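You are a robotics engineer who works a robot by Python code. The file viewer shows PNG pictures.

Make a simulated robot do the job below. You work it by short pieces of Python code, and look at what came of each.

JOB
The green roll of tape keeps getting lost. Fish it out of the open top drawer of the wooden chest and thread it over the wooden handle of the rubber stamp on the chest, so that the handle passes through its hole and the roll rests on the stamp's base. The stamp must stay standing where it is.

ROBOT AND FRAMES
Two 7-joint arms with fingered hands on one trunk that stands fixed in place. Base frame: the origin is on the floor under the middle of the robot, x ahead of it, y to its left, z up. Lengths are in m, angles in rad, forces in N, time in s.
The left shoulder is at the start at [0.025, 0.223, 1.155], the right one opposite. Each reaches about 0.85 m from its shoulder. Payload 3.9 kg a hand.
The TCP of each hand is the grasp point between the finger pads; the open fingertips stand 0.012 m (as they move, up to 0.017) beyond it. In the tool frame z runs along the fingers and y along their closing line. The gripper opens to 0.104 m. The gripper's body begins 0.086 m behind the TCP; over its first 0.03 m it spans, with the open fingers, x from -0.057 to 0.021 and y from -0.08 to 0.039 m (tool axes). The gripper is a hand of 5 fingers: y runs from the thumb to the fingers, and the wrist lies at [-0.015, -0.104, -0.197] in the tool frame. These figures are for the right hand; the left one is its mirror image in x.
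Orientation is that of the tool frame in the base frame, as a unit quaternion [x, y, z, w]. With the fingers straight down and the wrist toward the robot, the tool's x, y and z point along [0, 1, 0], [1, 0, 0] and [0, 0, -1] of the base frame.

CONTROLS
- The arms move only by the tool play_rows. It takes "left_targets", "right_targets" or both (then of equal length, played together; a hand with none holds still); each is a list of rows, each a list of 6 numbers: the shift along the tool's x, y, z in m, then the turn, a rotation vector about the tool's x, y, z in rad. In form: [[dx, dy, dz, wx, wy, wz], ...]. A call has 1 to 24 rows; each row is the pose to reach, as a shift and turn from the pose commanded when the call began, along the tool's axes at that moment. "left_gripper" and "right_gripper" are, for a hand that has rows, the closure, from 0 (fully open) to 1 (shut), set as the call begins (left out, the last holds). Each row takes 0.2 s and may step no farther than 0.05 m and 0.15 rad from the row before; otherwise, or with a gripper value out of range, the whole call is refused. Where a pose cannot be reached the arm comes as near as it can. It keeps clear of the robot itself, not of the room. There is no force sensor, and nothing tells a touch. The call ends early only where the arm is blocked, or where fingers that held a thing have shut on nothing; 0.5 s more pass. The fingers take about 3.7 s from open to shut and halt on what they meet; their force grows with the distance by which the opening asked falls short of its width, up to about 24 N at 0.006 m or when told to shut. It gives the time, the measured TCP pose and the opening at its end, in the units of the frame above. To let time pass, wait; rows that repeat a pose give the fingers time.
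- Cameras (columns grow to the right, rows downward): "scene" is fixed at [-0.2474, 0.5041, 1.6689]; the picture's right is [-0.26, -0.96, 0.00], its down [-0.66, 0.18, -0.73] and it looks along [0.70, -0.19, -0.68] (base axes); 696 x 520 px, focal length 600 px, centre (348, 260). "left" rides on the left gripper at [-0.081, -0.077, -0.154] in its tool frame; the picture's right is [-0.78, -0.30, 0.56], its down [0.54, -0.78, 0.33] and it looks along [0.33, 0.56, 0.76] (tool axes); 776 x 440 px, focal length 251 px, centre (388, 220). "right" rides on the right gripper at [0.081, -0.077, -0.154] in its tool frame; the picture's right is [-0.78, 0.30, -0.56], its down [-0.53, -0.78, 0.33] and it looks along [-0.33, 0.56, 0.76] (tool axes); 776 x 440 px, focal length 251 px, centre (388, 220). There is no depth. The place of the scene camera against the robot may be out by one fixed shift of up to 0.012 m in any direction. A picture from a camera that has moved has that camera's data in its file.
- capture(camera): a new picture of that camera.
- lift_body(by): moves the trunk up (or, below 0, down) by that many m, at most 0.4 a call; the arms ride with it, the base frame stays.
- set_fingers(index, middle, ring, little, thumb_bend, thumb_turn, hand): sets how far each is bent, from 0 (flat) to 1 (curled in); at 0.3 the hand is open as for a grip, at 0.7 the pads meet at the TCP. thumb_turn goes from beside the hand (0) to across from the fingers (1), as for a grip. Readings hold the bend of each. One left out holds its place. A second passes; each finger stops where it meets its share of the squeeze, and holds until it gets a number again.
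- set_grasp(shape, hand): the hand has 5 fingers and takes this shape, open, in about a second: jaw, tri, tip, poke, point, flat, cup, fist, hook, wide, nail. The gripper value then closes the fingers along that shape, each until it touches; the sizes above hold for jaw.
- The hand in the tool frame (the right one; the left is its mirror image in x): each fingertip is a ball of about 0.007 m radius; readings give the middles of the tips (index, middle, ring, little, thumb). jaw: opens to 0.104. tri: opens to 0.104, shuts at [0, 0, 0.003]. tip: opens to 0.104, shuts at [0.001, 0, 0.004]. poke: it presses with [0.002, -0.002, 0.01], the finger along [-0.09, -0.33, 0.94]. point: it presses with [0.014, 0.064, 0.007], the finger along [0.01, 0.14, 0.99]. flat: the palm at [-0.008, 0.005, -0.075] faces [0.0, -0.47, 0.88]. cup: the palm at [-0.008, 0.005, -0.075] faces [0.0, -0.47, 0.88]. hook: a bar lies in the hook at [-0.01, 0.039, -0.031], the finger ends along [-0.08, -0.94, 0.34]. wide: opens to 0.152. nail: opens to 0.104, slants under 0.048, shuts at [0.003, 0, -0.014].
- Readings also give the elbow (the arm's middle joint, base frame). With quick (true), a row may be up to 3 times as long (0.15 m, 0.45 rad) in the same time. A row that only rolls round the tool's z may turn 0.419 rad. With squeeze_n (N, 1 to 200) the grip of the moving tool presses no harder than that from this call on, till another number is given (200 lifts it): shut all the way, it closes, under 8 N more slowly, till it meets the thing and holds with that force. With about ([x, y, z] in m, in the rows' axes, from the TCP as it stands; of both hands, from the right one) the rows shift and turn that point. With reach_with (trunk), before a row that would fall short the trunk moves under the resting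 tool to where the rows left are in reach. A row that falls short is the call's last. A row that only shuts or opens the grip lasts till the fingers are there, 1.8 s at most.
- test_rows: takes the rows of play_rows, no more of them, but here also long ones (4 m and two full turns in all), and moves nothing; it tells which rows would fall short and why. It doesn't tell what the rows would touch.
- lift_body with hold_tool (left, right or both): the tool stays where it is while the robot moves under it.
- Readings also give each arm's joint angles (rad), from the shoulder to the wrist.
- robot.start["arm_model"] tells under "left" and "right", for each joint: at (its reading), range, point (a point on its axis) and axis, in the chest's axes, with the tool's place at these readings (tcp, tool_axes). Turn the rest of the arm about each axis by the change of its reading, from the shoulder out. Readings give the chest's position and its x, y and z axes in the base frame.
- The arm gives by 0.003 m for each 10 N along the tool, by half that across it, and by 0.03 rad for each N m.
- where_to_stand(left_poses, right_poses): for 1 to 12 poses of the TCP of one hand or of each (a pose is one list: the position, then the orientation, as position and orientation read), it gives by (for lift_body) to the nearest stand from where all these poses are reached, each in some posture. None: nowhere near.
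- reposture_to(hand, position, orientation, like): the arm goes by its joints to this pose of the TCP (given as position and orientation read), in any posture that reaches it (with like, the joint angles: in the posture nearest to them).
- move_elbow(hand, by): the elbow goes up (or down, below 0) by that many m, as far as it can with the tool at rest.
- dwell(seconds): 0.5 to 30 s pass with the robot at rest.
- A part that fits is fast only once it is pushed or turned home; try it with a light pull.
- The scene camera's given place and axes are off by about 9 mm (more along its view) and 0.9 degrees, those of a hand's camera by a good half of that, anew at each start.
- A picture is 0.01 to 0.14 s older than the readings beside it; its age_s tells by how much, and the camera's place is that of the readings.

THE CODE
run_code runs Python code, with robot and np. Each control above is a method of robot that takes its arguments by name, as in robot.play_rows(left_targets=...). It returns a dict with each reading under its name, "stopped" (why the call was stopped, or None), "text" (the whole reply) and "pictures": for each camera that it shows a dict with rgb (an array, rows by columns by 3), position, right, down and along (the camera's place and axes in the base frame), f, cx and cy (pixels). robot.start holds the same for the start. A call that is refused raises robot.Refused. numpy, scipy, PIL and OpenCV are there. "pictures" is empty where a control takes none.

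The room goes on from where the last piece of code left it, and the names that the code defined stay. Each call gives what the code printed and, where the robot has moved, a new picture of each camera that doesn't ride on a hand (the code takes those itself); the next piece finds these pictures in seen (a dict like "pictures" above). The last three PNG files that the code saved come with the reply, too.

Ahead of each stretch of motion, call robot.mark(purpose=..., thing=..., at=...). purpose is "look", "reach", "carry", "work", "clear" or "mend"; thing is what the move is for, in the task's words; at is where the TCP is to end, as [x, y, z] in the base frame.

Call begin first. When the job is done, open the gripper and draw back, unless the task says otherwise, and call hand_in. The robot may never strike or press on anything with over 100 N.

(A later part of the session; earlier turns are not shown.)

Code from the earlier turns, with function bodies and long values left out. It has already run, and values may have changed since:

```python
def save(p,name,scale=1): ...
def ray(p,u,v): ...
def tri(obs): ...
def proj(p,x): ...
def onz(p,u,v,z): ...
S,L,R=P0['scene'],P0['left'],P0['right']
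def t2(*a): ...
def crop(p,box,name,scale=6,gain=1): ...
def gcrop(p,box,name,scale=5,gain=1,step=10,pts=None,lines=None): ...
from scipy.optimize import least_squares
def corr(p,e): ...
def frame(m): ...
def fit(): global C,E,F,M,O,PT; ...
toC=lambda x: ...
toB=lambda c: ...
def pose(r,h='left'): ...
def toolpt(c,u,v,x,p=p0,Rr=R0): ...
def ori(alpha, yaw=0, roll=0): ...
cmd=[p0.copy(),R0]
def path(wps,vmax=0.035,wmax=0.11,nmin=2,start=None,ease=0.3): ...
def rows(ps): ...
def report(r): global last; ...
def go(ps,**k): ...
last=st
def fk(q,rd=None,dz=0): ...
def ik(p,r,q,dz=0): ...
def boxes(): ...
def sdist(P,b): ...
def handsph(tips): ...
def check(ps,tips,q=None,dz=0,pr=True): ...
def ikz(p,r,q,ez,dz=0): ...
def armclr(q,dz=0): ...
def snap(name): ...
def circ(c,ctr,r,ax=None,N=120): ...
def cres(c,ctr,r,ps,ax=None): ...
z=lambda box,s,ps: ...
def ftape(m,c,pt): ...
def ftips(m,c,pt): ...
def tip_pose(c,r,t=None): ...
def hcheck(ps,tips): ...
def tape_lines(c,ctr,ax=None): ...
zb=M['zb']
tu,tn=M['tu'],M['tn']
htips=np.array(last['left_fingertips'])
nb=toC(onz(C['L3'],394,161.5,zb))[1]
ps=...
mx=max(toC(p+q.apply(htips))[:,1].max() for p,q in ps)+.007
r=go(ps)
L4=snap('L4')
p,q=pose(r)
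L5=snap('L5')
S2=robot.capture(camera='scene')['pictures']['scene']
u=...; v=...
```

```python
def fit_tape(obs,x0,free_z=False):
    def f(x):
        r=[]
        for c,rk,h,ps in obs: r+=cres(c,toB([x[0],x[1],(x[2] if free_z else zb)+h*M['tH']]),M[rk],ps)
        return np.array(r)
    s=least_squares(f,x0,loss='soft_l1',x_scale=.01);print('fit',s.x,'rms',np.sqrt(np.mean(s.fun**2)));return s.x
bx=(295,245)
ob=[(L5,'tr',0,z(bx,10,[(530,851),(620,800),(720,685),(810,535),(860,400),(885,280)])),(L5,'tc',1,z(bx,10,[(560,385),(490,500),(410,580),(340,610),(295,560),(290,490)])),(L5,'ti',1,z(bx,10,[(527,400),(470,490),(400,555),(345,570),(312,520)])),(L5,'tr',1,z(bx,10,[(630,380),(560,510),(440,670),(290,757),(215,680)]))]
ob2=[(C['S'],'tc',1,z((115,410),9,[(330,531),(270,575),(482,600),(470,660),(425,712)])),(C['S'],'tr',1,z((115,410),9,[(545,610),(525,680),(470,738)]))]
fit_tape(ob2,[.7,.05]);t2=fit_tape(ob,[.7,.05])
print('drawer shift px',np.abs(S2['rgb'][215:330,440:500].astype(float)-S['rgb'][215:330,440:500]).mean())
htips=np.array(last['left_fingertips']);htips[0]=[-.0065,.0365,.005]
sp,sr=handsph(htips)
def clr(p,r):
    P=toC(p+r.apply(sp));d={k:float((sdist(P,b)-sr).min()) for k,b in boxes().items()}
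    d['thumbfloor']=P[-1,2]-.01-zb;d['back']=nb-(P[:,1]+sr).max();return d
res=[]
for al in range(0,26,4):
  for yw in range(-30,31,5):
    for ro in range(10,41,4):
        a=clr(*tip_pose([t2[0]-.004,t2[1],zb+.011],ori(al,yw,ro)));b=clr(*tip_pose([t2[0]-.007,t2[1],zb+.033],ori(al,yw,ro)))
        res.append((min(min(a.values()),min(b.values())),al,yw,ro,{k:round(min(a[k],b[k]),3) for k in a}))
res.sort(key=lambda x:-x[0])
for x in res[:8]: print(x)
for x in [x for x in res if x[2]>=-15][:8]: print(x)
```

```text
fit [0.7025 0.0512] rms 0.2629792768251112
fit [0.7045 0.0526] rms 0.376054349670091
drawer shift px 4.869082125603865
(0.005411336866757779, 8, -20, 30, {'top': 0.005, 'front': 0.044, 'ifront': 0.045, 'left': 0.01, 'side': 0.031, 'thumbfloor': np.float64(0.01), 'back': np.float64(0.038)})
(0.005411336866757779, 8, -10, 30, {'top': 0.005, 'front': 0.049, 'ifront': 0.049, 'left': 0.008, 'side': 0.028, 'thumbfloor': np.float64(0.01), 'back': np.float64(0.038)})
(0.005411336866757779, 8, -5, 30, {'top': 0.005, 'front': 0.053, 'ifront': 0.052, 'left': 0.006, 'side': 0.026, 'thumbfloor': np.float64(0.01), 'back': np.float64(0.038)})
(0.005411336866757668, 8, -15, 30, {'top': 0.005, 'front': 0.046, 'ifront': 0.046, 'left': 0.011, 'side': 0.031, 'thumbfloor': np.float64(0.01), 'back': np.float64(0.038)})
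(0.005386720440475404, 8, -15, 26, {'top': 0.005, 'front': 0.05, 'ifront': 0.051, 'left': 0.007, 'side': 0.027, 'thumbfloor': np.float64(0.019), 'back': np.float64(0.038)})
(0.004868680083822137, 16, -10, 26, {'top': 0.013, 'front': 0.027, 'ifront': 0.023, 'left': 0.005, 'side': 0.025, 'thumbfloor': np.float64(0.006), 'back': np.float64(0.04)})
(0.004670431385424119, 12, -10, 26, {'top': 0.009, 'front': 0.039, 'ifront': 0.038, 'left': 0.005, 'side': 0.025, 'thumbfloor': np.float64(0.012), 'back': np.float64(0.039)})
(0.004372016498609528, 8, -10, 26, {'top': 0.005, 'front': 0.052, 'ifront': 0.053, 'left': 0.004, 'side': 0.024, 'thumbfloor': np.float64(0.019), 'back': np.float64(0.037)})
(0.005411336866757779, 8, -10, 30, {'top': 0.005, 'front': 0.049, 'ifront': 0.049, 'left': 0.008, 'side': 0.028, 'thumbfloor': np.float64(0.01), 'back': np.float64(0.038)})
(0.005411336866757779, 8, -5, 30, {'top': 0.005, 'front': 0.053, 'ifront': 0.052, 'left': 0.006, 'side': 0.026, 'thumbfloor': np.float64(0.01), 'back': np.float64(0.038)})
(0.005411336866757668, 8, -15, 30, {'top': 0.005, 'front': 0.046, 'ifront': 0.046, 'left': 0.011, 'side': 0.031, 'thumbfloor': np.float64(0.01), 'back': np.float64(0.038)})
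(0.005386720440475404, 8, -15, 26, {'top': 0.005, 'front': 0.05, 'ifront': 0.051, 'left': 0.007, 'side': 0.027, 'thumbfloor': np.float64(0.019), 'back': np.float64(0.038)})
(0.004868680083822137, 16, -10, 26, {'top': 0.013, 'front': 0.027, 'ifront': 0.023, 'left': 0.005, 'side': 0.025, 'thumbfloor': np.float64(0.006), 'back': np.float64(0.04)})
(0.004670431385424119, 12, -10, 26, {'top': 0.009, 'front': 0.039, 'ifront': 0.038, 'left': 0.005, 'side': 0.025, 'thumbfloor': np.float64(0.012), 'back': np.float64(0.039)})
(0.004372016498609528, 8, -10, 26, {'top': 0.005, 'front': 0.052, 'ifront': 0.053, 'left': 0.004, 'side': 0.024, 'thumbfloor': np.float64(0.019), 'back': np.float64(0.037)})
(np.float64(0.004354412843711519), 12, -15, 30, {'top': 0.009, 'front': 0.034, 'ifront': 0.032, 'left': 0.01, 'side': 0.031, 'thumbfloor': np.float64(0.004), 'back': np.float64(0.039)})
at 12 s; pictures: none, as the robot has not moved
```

```python
rt=np.array(last['left_fingertips']);rt[0]=[-.006,.076,-.001];rt[2]=[.0275,.040,.002]
tu2,tn2=t2[0],t2[1]
psA=path([tip_pose([tu2-.006,0.085,zb+.031],ori(21,3,8),rt[2]),tip_pose([tu2-.005,tn2,zb+.033],ori(15,0,9),rt[2])],vmax=0.007)
hcheck(psA,rt);print(robot.test_rows(left_targets=rows(psA))['text'])
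print([toC(p+q.apply(rt[2])).round(3) for p,q in psA])
psB=path([tip_pose([tu2-.005,tn2,zb+.011],ori(15,0,9),rt[2])],vmax=0.008,start=psA[-1])
hcheck(psB,rt);print(toC(psB[-1][0]+psB[-1][1].apply(rt)))
psC=path([tip_pose([0.655,-0.04,zb+.011],ori(4,0,3),rt[2])],vmax=0.014,start=psB[-1])
hcheck(psC,rt);print(toC(psC[-1][0]+psC[-1][1].apply(rt)))
import cv2
g=lambda p:cv2.cvtColor(p['rgb'],cv2.COLOR_RGB2GRAY).astype(np.float32)
print(cv2.phaseCorrelate(g(S)[205:340,430:510],g(S2)[205:340,430:510]))
```

```text
[0.669 0.053 0.772] tip [0.664 0.123 0.802] wrist [ 0.653 -0.119  0.914] {'top': 0.04, 'front': 0.051, 'ifront': 0.041, 'left': 0.019, 'side': 0.039} floor 0.012
[0.67  0.052 0.775] tip [0.664 0.122 0.804] wrist [ 0.654 -0.119  0.918] {'top': 0.036, 'front': 0.052, 'ifront': 0.042, 'left': 0.019, 'side': 0.039} floor 0.015
[0.67  0.051 0.78 ] tip [0.665 0.122 0.808] wrist [ 0.655 -0.119  0.924] {'top': 0.031, 'front': 0.052, 'ifront': 0.044, 'left': 0.018, 'side': 0.038} floor 0.019
[0.671 0.047 0.785] tip [0.665 0.119 0.812] wrist [ 0.657 -0.119  0.933] {'top': 0.025, 'front': 0.052, 'ifront': 0.047, 'left': 0.018, 'side': 0.038} floor 0.023
[0.672 0.041 0.787] tip [0.665 0.113 0.812] wrist [ 0.659 -0.121  0.939] {'top': 0.023, 'front': 0.05, 'ifront': 0.047, 'left': 0.017, 'side': 0.037} floor 0.025
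[0.673 0.035 0.788] tip [0.665 0.107 0.812] wrist [ 0.661 -0.125  0.944] {'top': 0.022, 'front': 0.048, 'ifront': 0.047, 'left': 0.017, 'side': 0.037} floor 0.025
[0.673 0.029 0.789] tip [0.665 0.101 0.811] wrist [ 0.662 -0.128  0.947] {'top': 0.023, 'front': 0.045, 'ifront': 0.045, 'left': 0.017, 'side': 0.037} floor 0.026
[0.673 0.022 0.79 ] tip [0.665 0.095 0.811] wrist [ 0.662 -0.132  0.95 ] {'top': 0.024, 'front': 0.042, 'ifront': 0.044, 'left': 0.018, 'side': 0.038} floor 0.025
[0.674 0.017 0.79 ] tip [0.665 0.09  0.81 ] wrist [ 0.663 -0.135  0.952] {'top': 0.026, 'front': 0.04, 'ifront': 0.043, 'left': 0.018, 'side': 0.038} floor 0.025
[0.674 0.014 0.79 ] tip [0.665 0.088 0.809] wrist [ 0.663 -0.137  0.953] {'top': 0.027, 'front': 0.038, 'ifront': 0.042, 'left': 0.018, 'side': 0.038} floor 0.025
[0.674 0.013 0.79 ] tip [0.665 0.087 0.809] wrist [ 0.663 -0.138  0.954] {'top': 0.027, 'front': 0.038, 'ifront': 0.042, 'left': 0.018, 'side': 0.038} floor 0.025
every row is in reach
left fingertips at the last pose, as now bent (base frame): [[0.289, 0.643, 0.796], [0.31, 0.683, 0.818], [0.294, 0.693, 0.826], [0.271, 0.692, 0.842], [0.288, 0.494, 0.833]]
[array([0.697, 0.088, 0.79 ]), array([0.698, 0.088, 0.792]), array([0.698, 0.087, 0.797]), array([0.699, 0.084, 0.801]), array([0.699, 0.079, 0.802]), array([0.699, 0.073, 0.803]), array([0.7  , 0.067, 0.803]), array([0.7  , 0.061, 0.803]), array([0.7  , 0.056, 0.803]), array([0.7  , 0.054, 0.803]), array([0.7  , 0.053, 0.802])]
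[0.674 0.013 0.787] tip [0.665 0.087 0.806] wrist [ 0.663 -0.138  0.95 ] {'top': 0.03, 'front': 0.037, 'ifront': 0.039, 'left': 0.018, 'side': 0.038} floor 0.022
[0.674 0.013 0.779] tip [0.665 0.087 0.798] wrist [ 0.663 -0.138  0.943] {'top': 0.036, 'front': 0.034, 'ifront': 0.035, 'left': 0.018, 'side': 0.038} floor 0.014
[0.674 0.013 0.771] tip [0.665 0.087 0.791] wrist [ 0.663 -0.138  0.935] {'top': 0.043, 'front': 0.033, 'ifront': 0.031, 'left': 0.018, 'side': 0.038} floor 0.006
[0.674 0.013 0.768] tip [0.665 0.087 0.787] wrist [ 0.663 -0.138  0.932] {'top': 0.045, 'front': 0.033, 'ifront': 0.029, 'left': 0.018, 'side': 0.038} floor 0.003
[[ 0.6645  0.0866  0.7873]
 [ 0.6805  0.0937  0.7937]
 [ 0.6995  0.0526  0.7804]
 [ 0.7136  0.0716  0.8186]
 [ 0.5618 -0.0545  0.8102]]
[0.673 0.012 0.768] tip [0.664 0.085 0.787] wrist [ 0.662 -0.139  0.932] {'top': 0.046, 'front': 0.032, 'ifront': 0.028, 'left': 0.019, 'side': 0.039} floor 0.003
[0.67  0.006 0.769] tip [0.661 0.08  0.787] wrist [ 0.66  -0.143  0.935] {'top': 0.047, 'front': 0.028, 'ifront': 0.026, 'left': 0.021, 'side': 0.041} floor 0.003
[ 0.666 -0.003  0.77 ] tip [0.657 0.071 0.787] wrist [ 0.657 -0.149  0.939] {'top': 0.05, 'front': 0.023, 'ifront': 0.024, 'left': 0.025, 'side': 0.045} floor 0.003
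[ 0.66  -0.015  0.771] tip [0.651 0.059 0.786] wrist [ 0.653 -0.157  0.944] {'top': 0.054, 'front': 0.017, 'ifront': 0.021, 'left': 0.03, 'side': 0.05} floor 0.003
[ 0.654 -0.027  0.772] tip [0.646 0.047 0.786] wrist [ 0.649 -0.164  0.948] {'top': 0.057, 'front': 0.011, 'ifront': 0.019, 'left': 0.035, 'side': 0.055} floor 0.003
[ 0.648 -0.039  0.774] tip [0.64  0.036 0.786] wrist [ 0.645 -0.172  0.953] {'top': 0.059, 'front': 0.007, 'ifront': 0.019, 'left': 0.04, 'side': 0.06} floor 0.003
[ 0.642 -0.052  0.775] tip [0.635 0.024 0.785] wrist [ 0.642 -0.18   0.958] {'top': 0.062, 'front': 0.003, 'ifront': 0.02, 'left': 0.045, 'side': 0.065} floor 0.003
[ 0.636 -0.063  0.776] tip [0.629 0.012 0.785] wrist [ 0.638 -0.187  0.962] {'top': 0.066, 'front': 0.001, 'ifront': 0.021, 'left': 0.05, 'side': 0.072} floor 0.003
[ 0.631 -0.073  0.777] tip [0.625 0.003 0.784] wrist [ 0.635 -0.193  0.965] {'top': 0.07, 'front': 0.0, 'ifront': 0.019, 'left': 0.054, 'side': 0.078} floor 0.003
[ 0.628 -0.078  0.778] tip [ 0.622 -0.002  0.784] wrist [ 0.633 -0.196  0.967] {'top': 0.073, 'front': 0.0, 'ifront': 0.017, 'left': 0.056, 'side': 0.082} floor 0.003
[ 0.628 -0.08   0.778] tip [ 0.621 -0.004  0.784] wrist [ 0.633 -0.198  0.968] {'top': 0.073, 'front': 0.0, 'ifront': 0.017, 'left': 0.057, 'side': 0.083} floor 0.003
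[[ 0.6213 -0.0043  0.7842]
 [ 0.6379  0.0034  0.7875]
 [ 0.655  -0.04    0.7804]
 [ 0.6732 -0.0146  0.8127]
 [ 0.5201 -0.1354  0.8439]]
((0.022347184637652617, 0.5282311941849827), 0.8699484062194824)
at 12 s; pictures: scene
```

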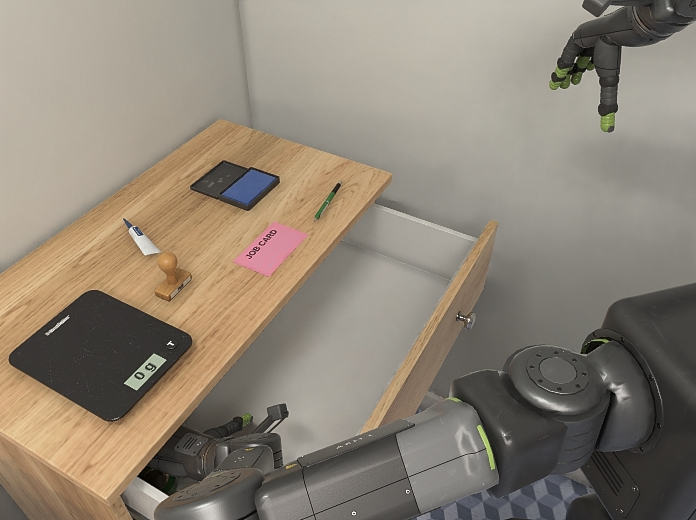

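```python
robot.mark(purpose='mend',thing='green roll of tape',at=[float(a) for a in psB[-1][0]])
r=robot.set_fingers(hand='left',index=0.2,ring=0.45);report(r)
r=go(psA);print(np.array(r['left_fingertips']));print(armclr(np.array(r['left_joint angles'])))
L6=snap('L6');save(L6,'a.png',2)
u,v=proj(L6,toB([tu2,tn2,zb+.01])).astype(int)
p,q=pose(r)
gcrop(L6,(u-60,v-60,u+60,v+60),'b.png',8,1.8,lines=tape_lines(L6,toB([tu2,tn2,zb])),pts=proj(L6,p+q.apply(r['left_fingertips'])))
S3=robot.capture(camera='scene')['pictures']['scene']
gcrop(S3,(115,410,235,520),'c.png',8,2.2,lines=tape_lines(C['S'],toB([tu2,tn2,zb])),pts=proj(C['S'],p+q.apply(r['left_fingertips'])))
```

```text
stopped None t 13.5 tcpC [0.6674 0.0543 0.7732] err [-0.002   0.0016  0.002 ] [-0.005   0.0028 -0.0031]
elbowC [ 0.8114 -0.2269  1.1495] q [1.497, 1.719, -2.347, 1.876, -0.209, -0.977, 2.129] open 0.1576 bend [0.2, 0.15, 0.45, 0.14, 0.06, 0.09] chest [-0.0155, 0.003, 1.1586]
tipsC
 [[ 0.6594  0.12    0.8035]
 [ 0.6781  0.1296  0.8102]
 [ 0.6949  0.0889  0.7935]
 [ 0.7103  0.1027  0.8313]
 [ 0.5525 -0.0146  0.8081]]
stopped None t 16.0 tcpC [0.6726 0.0129 0.7923] err [-0.0011 -0.0006  0.0025] [-0.0029 -0.0017  0.0064]
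elbowC [ 0.8384 -0.2631  1.1692] q [1.333, 1.876, -2.1, 2.028, -0.035, -0.88, 1.881] open 0.1576 bend [0.2, 0.15, 0.45, 0.14, 0.05, 0.09] chest [-0.015, 0.0029, 1.1569]
tipsC
 [[ 0.6615  0.0818  0.8136]
 [ 0.68    0.093   0.8184]
 [ 0.6986  0.051   0.8077]
 [ 0.713   0.0706  0.8432]
 [ 0.5602 -0.055   0.8359]]
[[-0.0082  0.0724 -0.004 ]
 [ 0.0108  0.0838 -0.0029]
 [ 0.0278  0.0399 -0.0008]
 [ 0.0474  0.0675 -0.0274]
 [-0.1039 -0.0505 -0.0763]]
(0.048, array([ 0.838, -0.266,  1.169]))
at 16 s; pictures: scene, a.png, b.png, c.png
```

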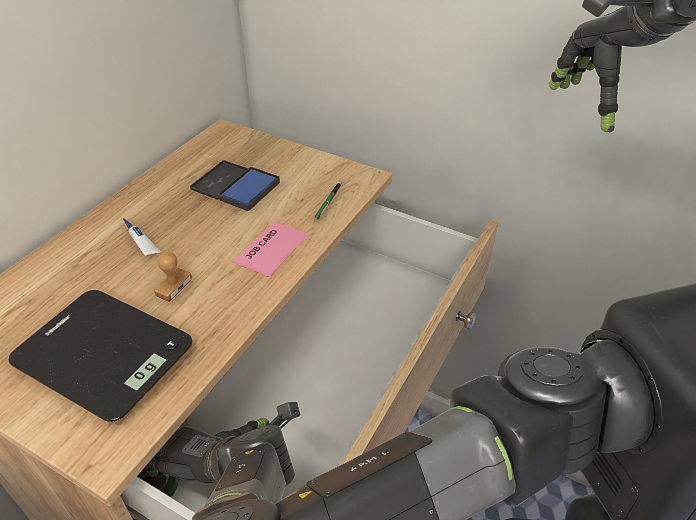

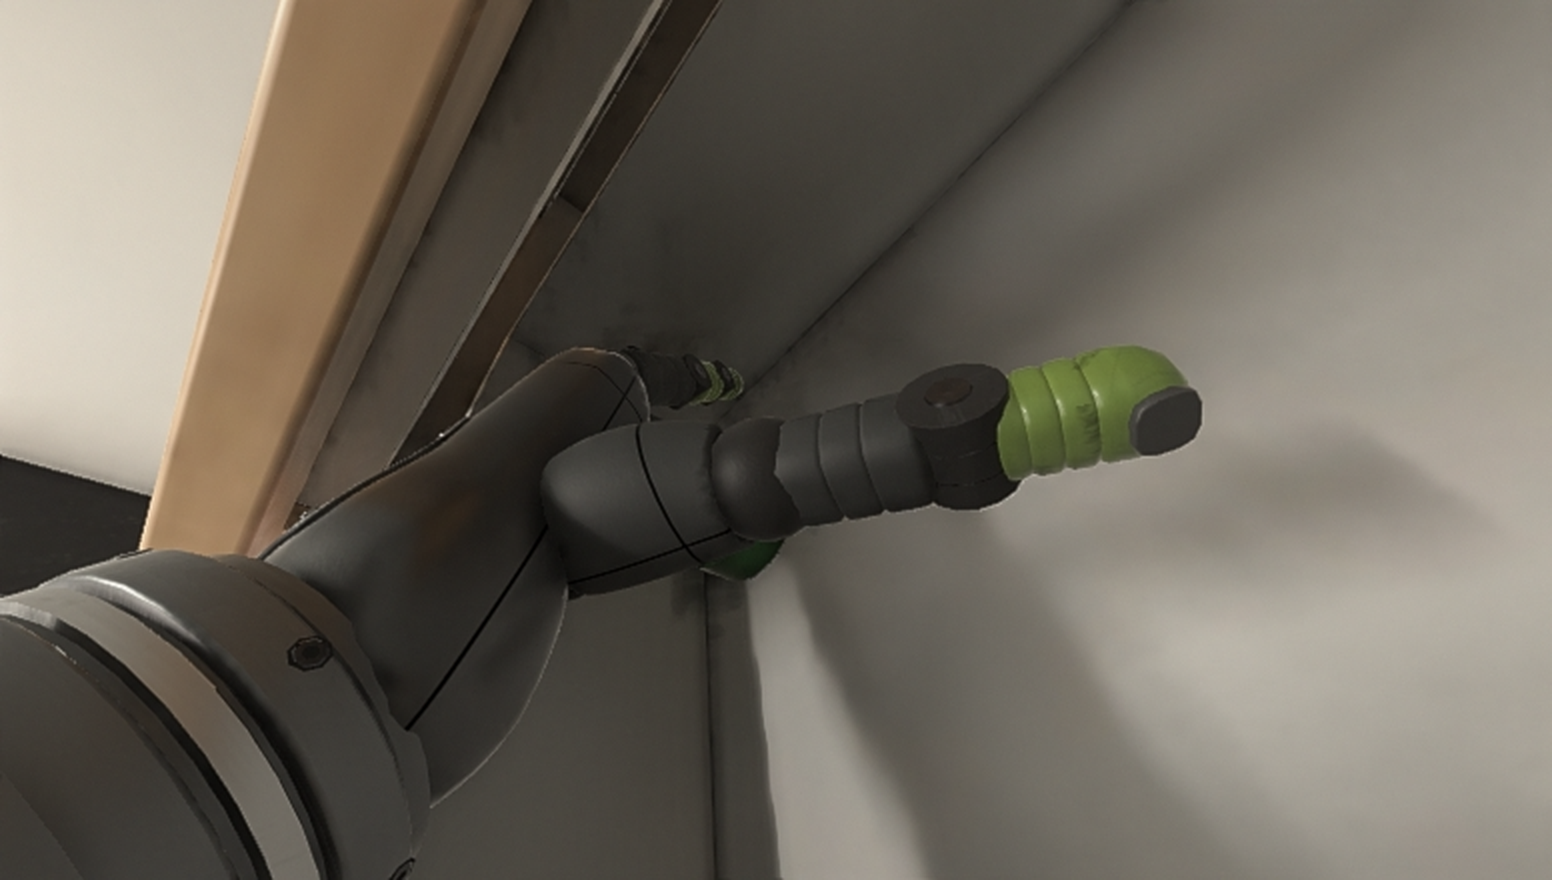

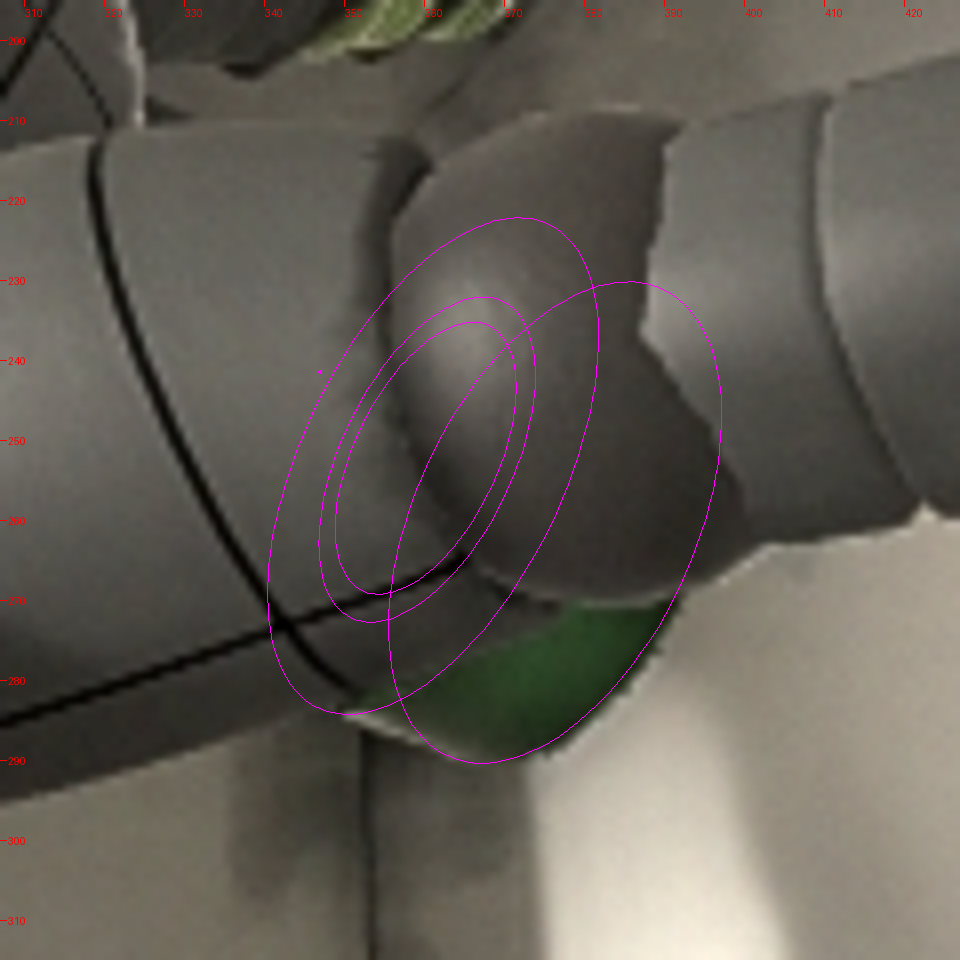

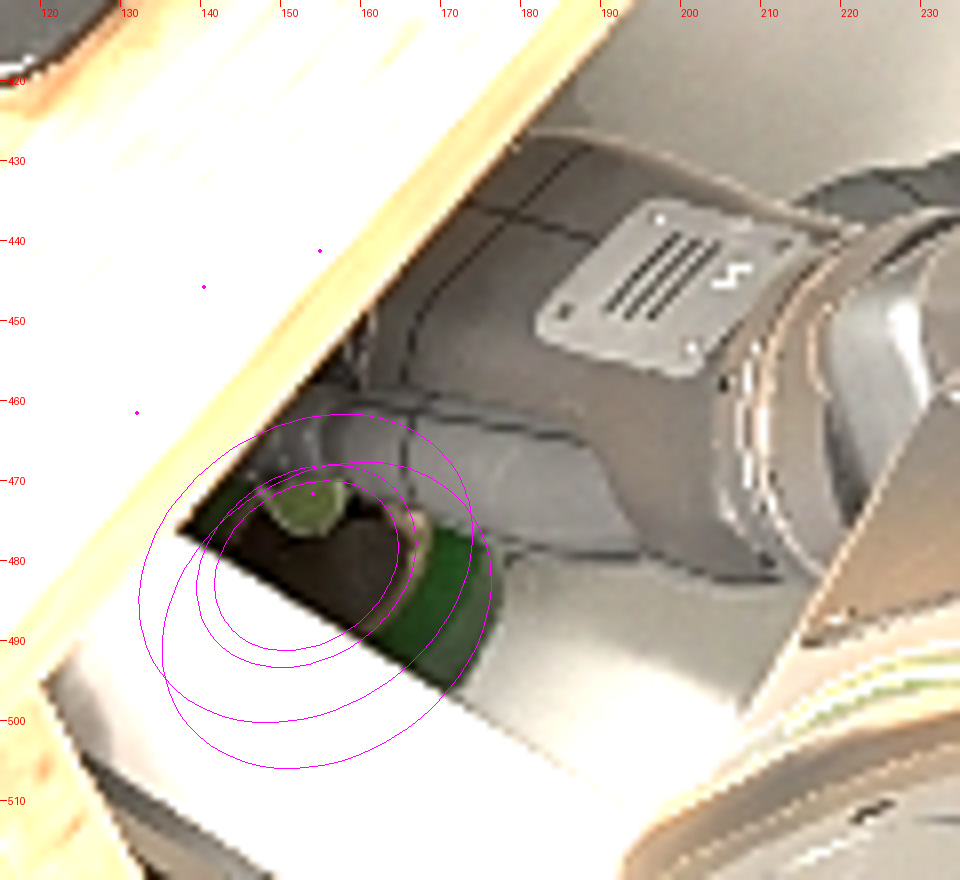

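```python
psB=path([(cmd[0]+F@[.002,.001,-.025],cmd[1])],vmax=0.008)
r=go(psB)
def views(tc,name):
    Lx=snap(name);p,q=pose(last)
    u,v=proj(Lx,toB([tc[0],tc[1],zb+.01])).astype(int)
    gcrop(Lx,(u-70,v-60,u+70,v+60),'b.png',7,1.6,lines=tape_lines(Lx,toB([tc[0],tc[1],zb])),pts=proj(Lx,p+q.apply(last['left_fingertips'])))
    Sx=robot.capture(camera='scene')['pictures']['scene']
    gcrop(Sx,(115,410,285,520),'c.png',7,2.0,lines=tape_lines(C['S'],toB([tc[0],tc[1],zb])),pts=proj(C['S'],p+q.apply(last['left_fingertips'])))
    print('box',u-70,v-60)
    return Lx
L7=views([tu2,tn2],'L7')
```

```text
stopped None t 17.3 tcpC [0.6743 0.0125 0.7673] err [-0.0014 -0.002   0.0025] [-0.0035  0.0017  0.0004]
elbowC [ 0.8253 -0.2501  1.1612] q [1.332, 1.808, -2.18, 1.967, -0.11, -0.876, 1.993] open 0.1577 bend [0.2, 0.15, 0.45, 0.14, 0.05, 0.09] chest [-0.0149, 0.0029, 1.1569]
tipsC
 [[ 0.6627  0.0813  0.7886]
 [ 0.6811  0.0926  0.7935]
 [ 0.7     0.0507  0.7828]
 [ 0.7142  0.0704  0.8184]
 [ 0.5621 -0.0562  0.8105]]
box 276 184
at 17 s; pictures: scene, b.png, c.png
```

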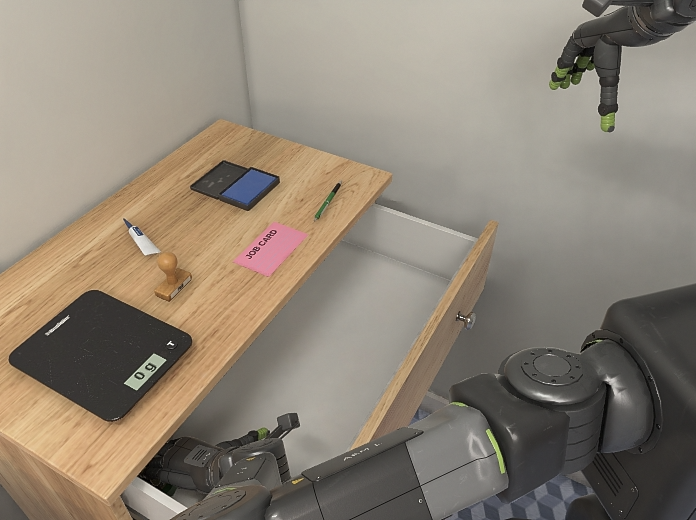

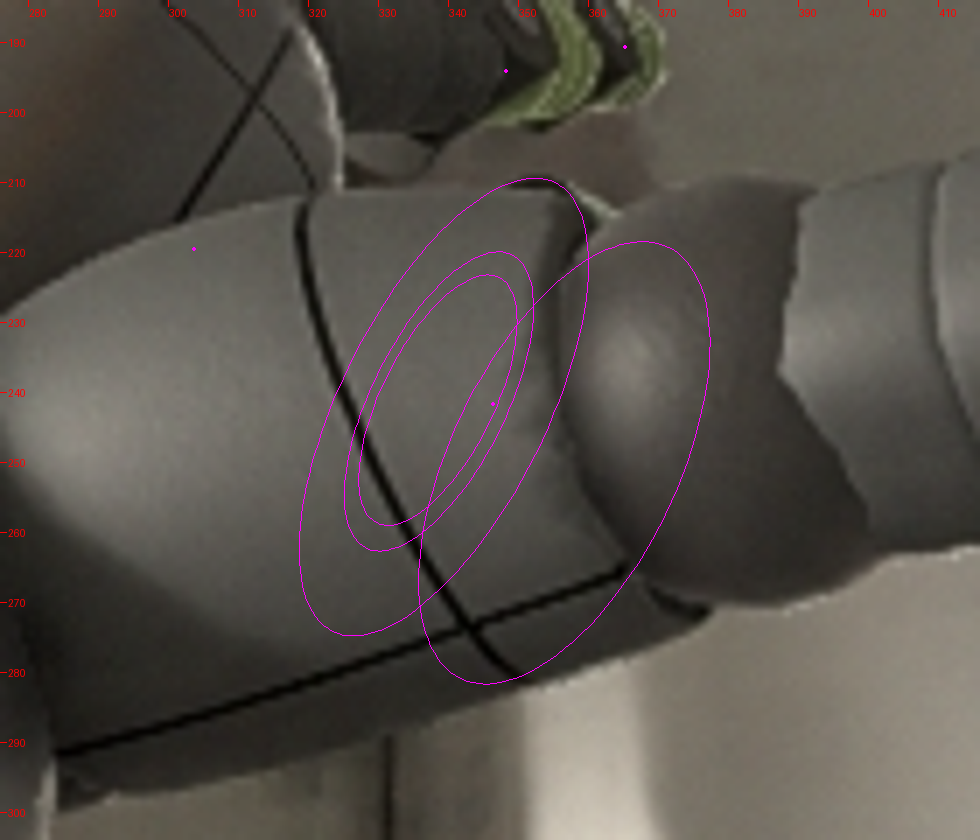

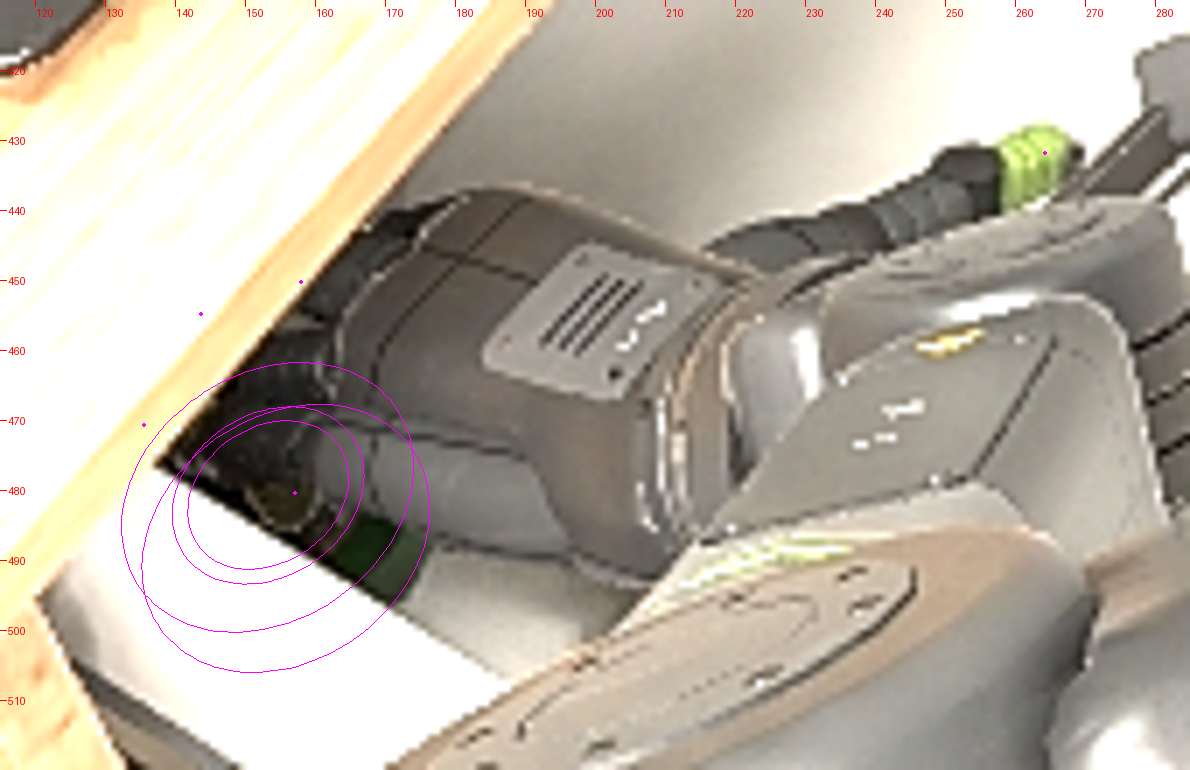

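```python
rt=np.array(last['left_fingertips']);rt[2]=[.0278,.040,0.0]
zt=toC(cmd[0]+cmd[1].apply(rt[2]))[2];print(zt-zb)
psC=path([tip_pose([0.652,-0.038,zt],ori(-1,0,0),rt[2])],vmax=0.012)
hcheck(psC,rt);tr_=robot.test_rows(left_targets=rows(psC))['text'];print(tr_)
assert tr_.startswith('every row')
robot.mark(purpose='work',thing='green roll of tape',at=[float(a) for a in psC[-1][0]])
r=go(psC);print(armclr(np.array(r['left_joint angles'])))
L8=views([0.657,-0.029],'L8');save(L8,'a.png',2)
```

```text
0.009954997692522949
[0.675 0.013 0.765] tip [0.663 0.082 0.786] wrist [ 0.665 -0.138  0.929] {'top': 0.048, 'front': 0.033, 'ifront': 0.028, 'left': 0.017, 'side': 0.037} floor 0.002
[0.673 0.009 0.766] tip [0.661 0.078 0.786] wrist [ 0.663 -0.14   0.932] {'top': 0.048, 'front': 0.031, 'ifront': 0.028, 'left': 0.018, 'side': 0.038} floor 0.002
[0.669 0.003 0.767] tip [0.658 0.072 0.786] wrist [ 0.661 -0.143  0.936] {'top': 0.049, 'front': 0.028, 'ifront': 0.027, 'left': 0.021, 'side': 0.041} floor 0.002
[ 0.664 -0.006  0.768] tip [0.653 0.064 0.785] wrist [ 0.659 -0.147  0.941] {'top': 0.05, 'front': 0.025, 'ifront': 0.027, 'left': 0.025, 'side': 0.045} floor 0.002
[ 0.658 -0.017  0.77 ] tip [0.648 0.054 0.785] wrist [ 0.656 -0.152  0.947] {'top': 0.053, 'front': 0.022, 'ifront': 0.027, 'left': 0.03, 'side': 0.05} floor 0.002
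[ 0.653 -0.027  0.772] tip [0.643 0.044 0.785] wrist [ 0.653 -0.157  0.953] {'top': 0.056, 'front': 0.02, 'ifront': 0.028, 'left': 0.034, 'side': 0.054} floor 0.002
[ 0.647 -0.037  0.773] tip [0.638 0.035 0.784] wrist [ 0.65  -0.161  0.959] {'top': 0.059, 'front': 0.019, 'ifront': 0.03, 'left': 0.039, 'side': 0.059} floor 0.002
[ 0.641 -0.047  0.775] tip [0.632 0.025 0.784] wrist [ 0.647 -0.166  0.964] {'top': 0.061, 'front': 0.018, 'ifront': 0.032, 'left': 0.043, 'side': 0.063} floor 0.002
[ 0.636 -0.057  0.777] tip [0.627 0.015 0.784] wrist [ 0.644 -0.17   0.969] {'top': 0.063, 'front': 0.018, 'ifront': 0.034, 'left': 0.048, 'side': 0.069} floor 0.002
[ 0.631 -0.066  0.778] tip [0.622 0.006 0.783] wrist [ 0.642 -0.174  0.974] {'top': 0.066, 'front': 0.018, 'ifront': 0.036, 'left': 0.052, 'side': 0.074} floor 0.002
[ 0.627 -0.073  0.779] tip [ 0.619 -0.     0.783] wrist [ 0.64  -0.176  0.977] {'top': 0.069, 'front': 0.019, 'ifront': 0.035, 'left': 0.055, 'side': 0.078} floor 0.002
[ 0.625 -0.077  0.78 ] tip [ 0.617 -0.004  0.783] wrist [ 0.64  -0.178  0.978] {'top': 0.07, 'front': 0.019, 'ifront': 0.034, 'left': 0.057, 'side': 0.081} floor 0.002
[ 0.624 -0.078  0.78 ] tip [ 0.616 -0.006  0.783] wrist [ 0.639 -0.179  0.979] {'top': 0.071, 'front': 0.02, 'ifront': 0.034, 'left': 0.057, 'side': 0.082} floor 0.002
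every row is in reach
left fingertips at the last pose, as now bent (base frame): [[0.286, 0.568, 0.784], [0.28, 0.589, 0.783], [0.237, 0.57, 0.781], [0.243, 0.604, 0.808], [0.266, 0.413, 0.858]]
stopped None t 20.3 tcpC [ 0.6236 -0.0786  0.782 ] err [-0.0006 -0.0006  0.0019] [-0.0059  0.0017  0.0026]
elbowC [ 0.8416 -0.2799  1.1798] q [1.272, 1.929, -2.028, 2.225, 0.279, -0.838, 1.78] open 0.158 bend [0.2, 0.15, 0.45, 0.14, 0.04, 0.09] chest [-0.0155, 0.0025, 1.1542]
tipsC
 [[ 0.6155 -0.0061  0.7852]
 [ 0.6346  0.0052  0.784 ]
 [ 0.6515 -0.0388  0.7824]
 [ 0.6711 -0.0109  0.8087]
 [ 0.5194 -0.1279  0.8587]]
(0.031, array([ 0.844, -0.279,  1.178]))
box 272 178
at 20 s; pictures: scene, b.png, c.png, a.png
```

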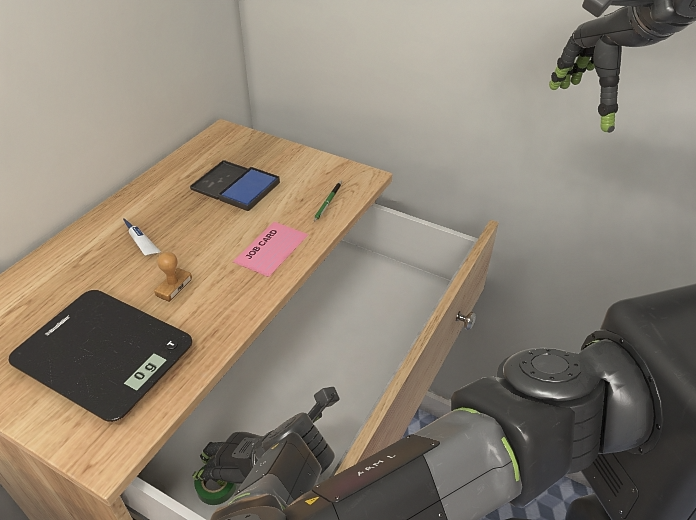

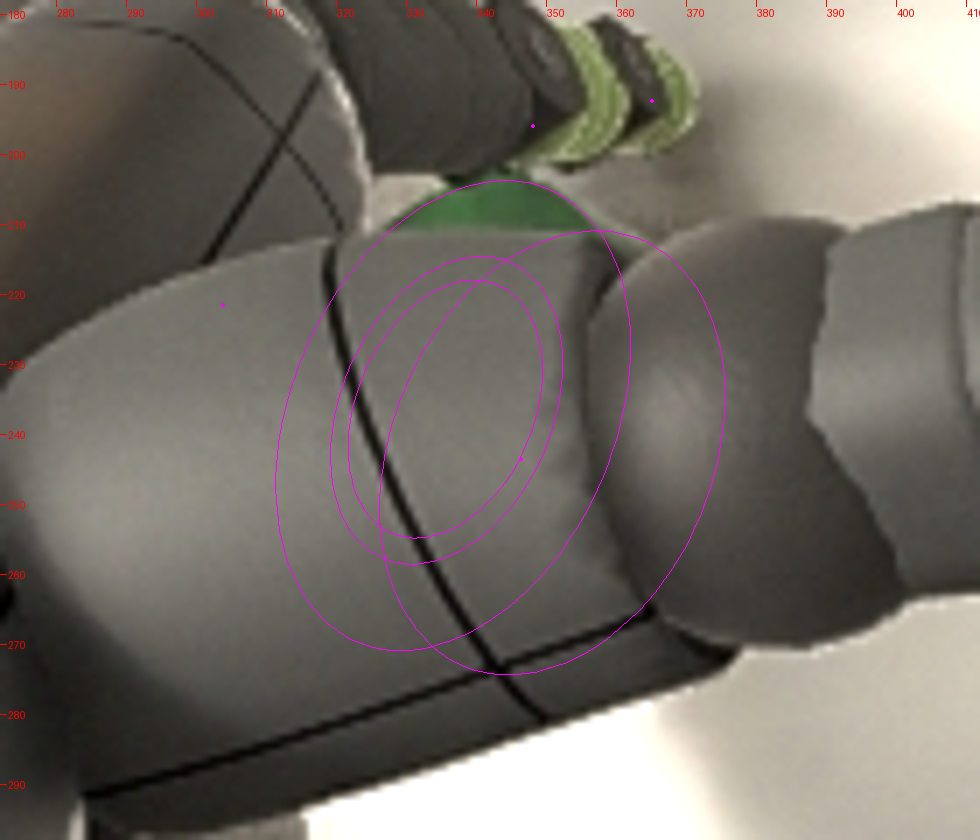

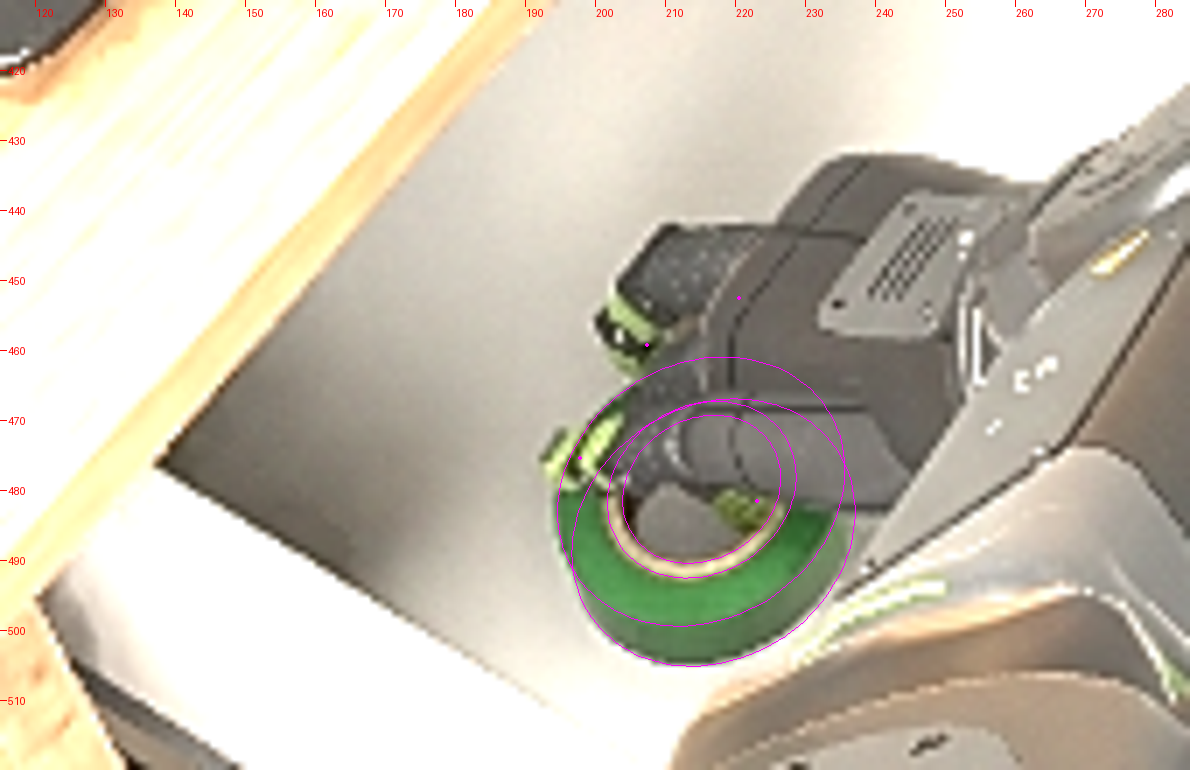

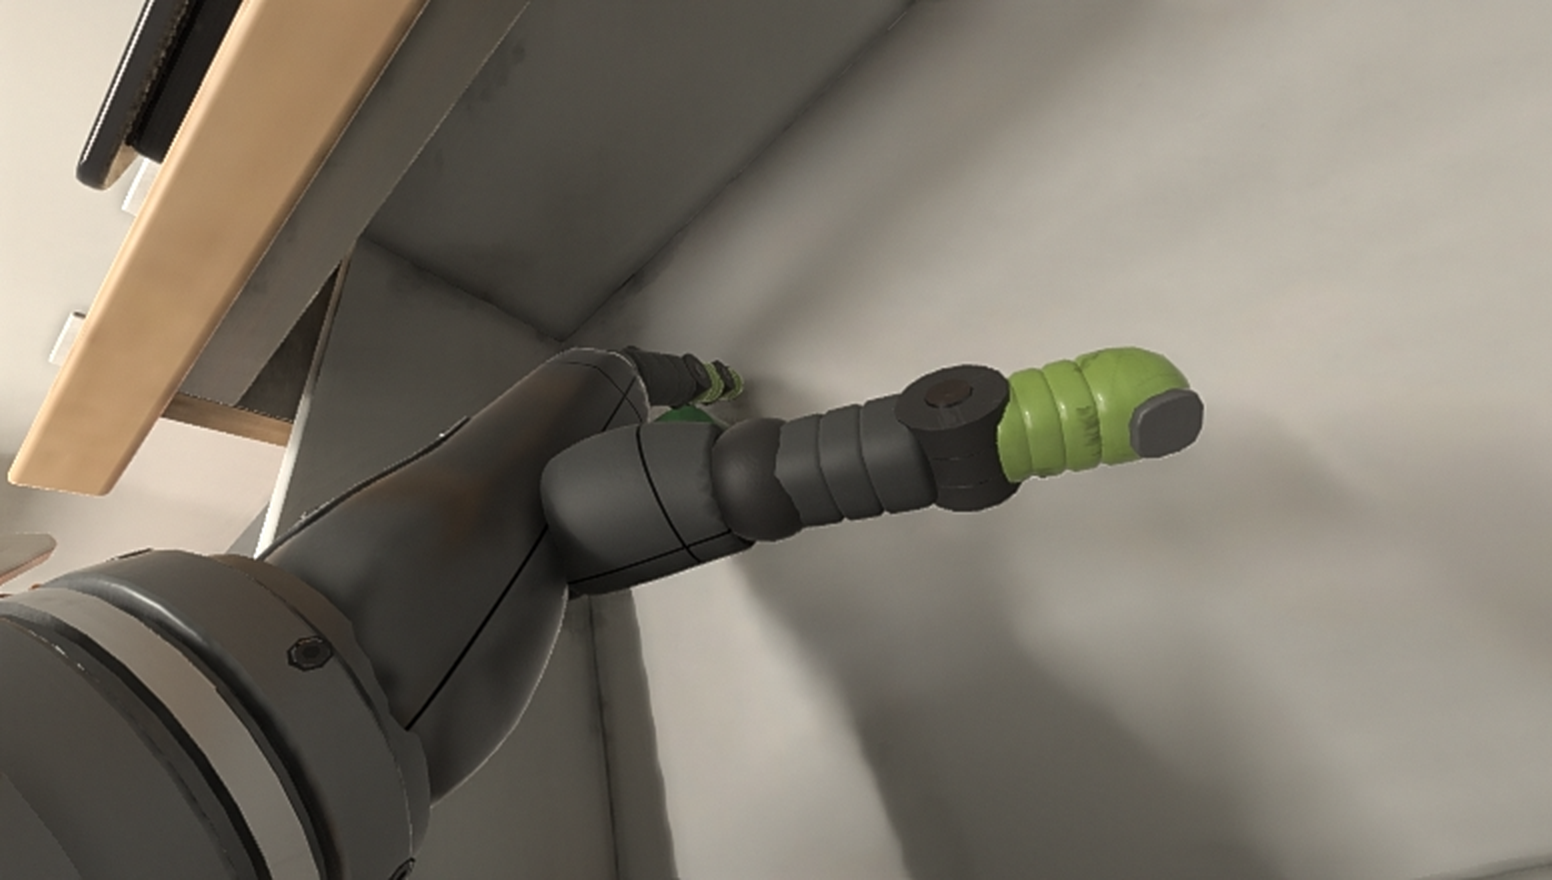

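```python
c0=toC(cmd[0])
ps=path([(toB(c0+[.003,.006,.012]),ori(-1)),(toB(c0+[.008,.014,.023]),ori(-.5)),(toB([0.652,-0.031,zb+.036]),ori(0))],vmax=0.013)
hcheck(ps,rt);print([toC(p+q.apply(rt[2])).round(3) for p,q in ps])
robot.mark(purpose='reach',thing='green roll of tape',at=[float(a) for a in toB([0.652,-0.03,zb+.013])])
r=go(ps)
r=robot.set_grasp(shape='jaw',hand='left');report(r);print(np.array(r['left_fingertips']))
L9=views([0.657,-0.029],'L9');save(L9,'a.png',2)
```

```text
[ 0.625 -0.077  0.782] tip [ 0.616 -0.005  0.785] wrist [ 0.64  -0.178  0.981] {'top': 0.068, 'front': 0.022, 'ifront': 0.037, 'left': 0.057, 'side': 0.081} floor 0.004
[ 0.626 -0.074  0.789] tip [ 0.618 -0.001  0.792] wrist [ 0.641 -0.174  0.988] {'top': 0.061, 'front': 0.029, 'ifront': 0.044, 'left': 0.055, 'side': 0.079} floor 0.011
[ 0.629 -0.068  0.799] tip [0.621 0.004 0.802] wrist [ 0.644 -0.17   0.997] {'top': 0.05, 'front': 0.04, 'ifront': 0.054, 'left': 0.052, 'side': 0.074} floor 0.021
[ 0.635 -0.06   0.804] tip [0.627 0.013 0.807] wrist [ 0.65  -0.162  1.001] {'top': 0.041, 'front': 0.047, 'ifront': 0.062, 'left': 0.047, 'side': 0.068} floor 0.026
[ 0.641 -0.05   0.805] tip [0.633 0.023 0.809] wrist [ 0.656 -0.153  1.002] {'top': 0.036, 'front': 0.054, 'ifront': 0.069, 'left': 0.04, 'side': 0.061} floor 0.027
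[ 0.647 -0.04   0.805] tip [0.639 0.033 0.809] wrist [ 0.662 -0.143  1.002] {'top': 0.032, 'front': 0.06, 'ifront': 0.076, 'left': 0.034, 'side': 0.055} floor 0.028
[ 0.651 -0.033  0.805] tip [0.643 0.039 0.809] wrist [ 0.666 -0.137  1.002] {'top': 0.028, 'front': 0.065, 'ifront': 0.079, 'left': 0.031, 'side': 0.051} floor 0.028
[ 0.652 -0.031  0.805] tip [0.644 0.041 0.809] wrist [ 0.667 -0.135  1.002] {'top': 0.026, 'front': 0.066, 'ifront': 0.081, 'left': 0.029, 'side': 0.05} floor 0.028
[array([ 0.652, -0.037,  0.782]), array([ 0.654, -0.034,  0.788]), array([ 0.657, -0.028,  0.798]), array([ 0.663, -0.02 ,  0.804]), array([ 0.669, -0.01 ,  0.805]), array([0.675, 0.   , 0.805]), array([0.679, 0.007, 0.805]), array([0.68 , 0.009, 0.805])]
stopped None t 22.2 tcpC [ 0.6498 -0.0309  0.8074] err [-0.0022  0.0001  0.002 ] [-0.0015 -0.0037  0.0026]
elbowC [ 0.8481 -0.2925  1.1917] q [1.213, 1.977, -1.859, 2.101, 0.489, -0.707, 1.576] open 0.1581 bend [0.2, 0.15, 0.45, 0.14, 0.04, 0.09] chest [-0.0155, 0.0026, 1.1543]
tipsC
 [[ 0.6418  0.0415  0.8115]
 [ 0.6608  0.0528  0.8104]
 [ 0.6777  0.0089  0.8082]
 [ 0.6975  0.0364  0.8347]
 [ 0.5459 -0.0828  0.884 ]]
stopped None t 23.1 tcpC [ 0.6499 -0.0311  0.8073] err [-0.0021 -0.0001  0.0019] [-0.0015 -0.0037  0.0026]
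elbowC [ 0.8481 -0.2925  1.1917] q [1.213, 1.977, -1.861, 2.103, 0.485, -0.709, 1.578] open 0.0993 bend [0.3, 0.3, 0.3, 0.29, 0.29, 0.95] chest [-0.0155, 0.0026, 1.1543]
tipsC
 [[ 0.6439  0.0277  0.8043]
 [ 0.6616  0.0272  0.8037]
 [ 0.6786  0.0266  0.8069]
 [ 0.6933  0.0265  0.8278]
 [ 0.6462 -0.0909  0.8053]]
[[-0.0062  0.0588  0.0031]
 [ 0.0115  0.0583  0.0036]
 [ 0.0285  0.0578  0.0004]
 [ 0.0431  0.0577 -0.0206]
 [-0.0036 -0.0598  0.0019]]
box 325 214
at 23 s; pictures: scene, b.png, c.png, a.png
```

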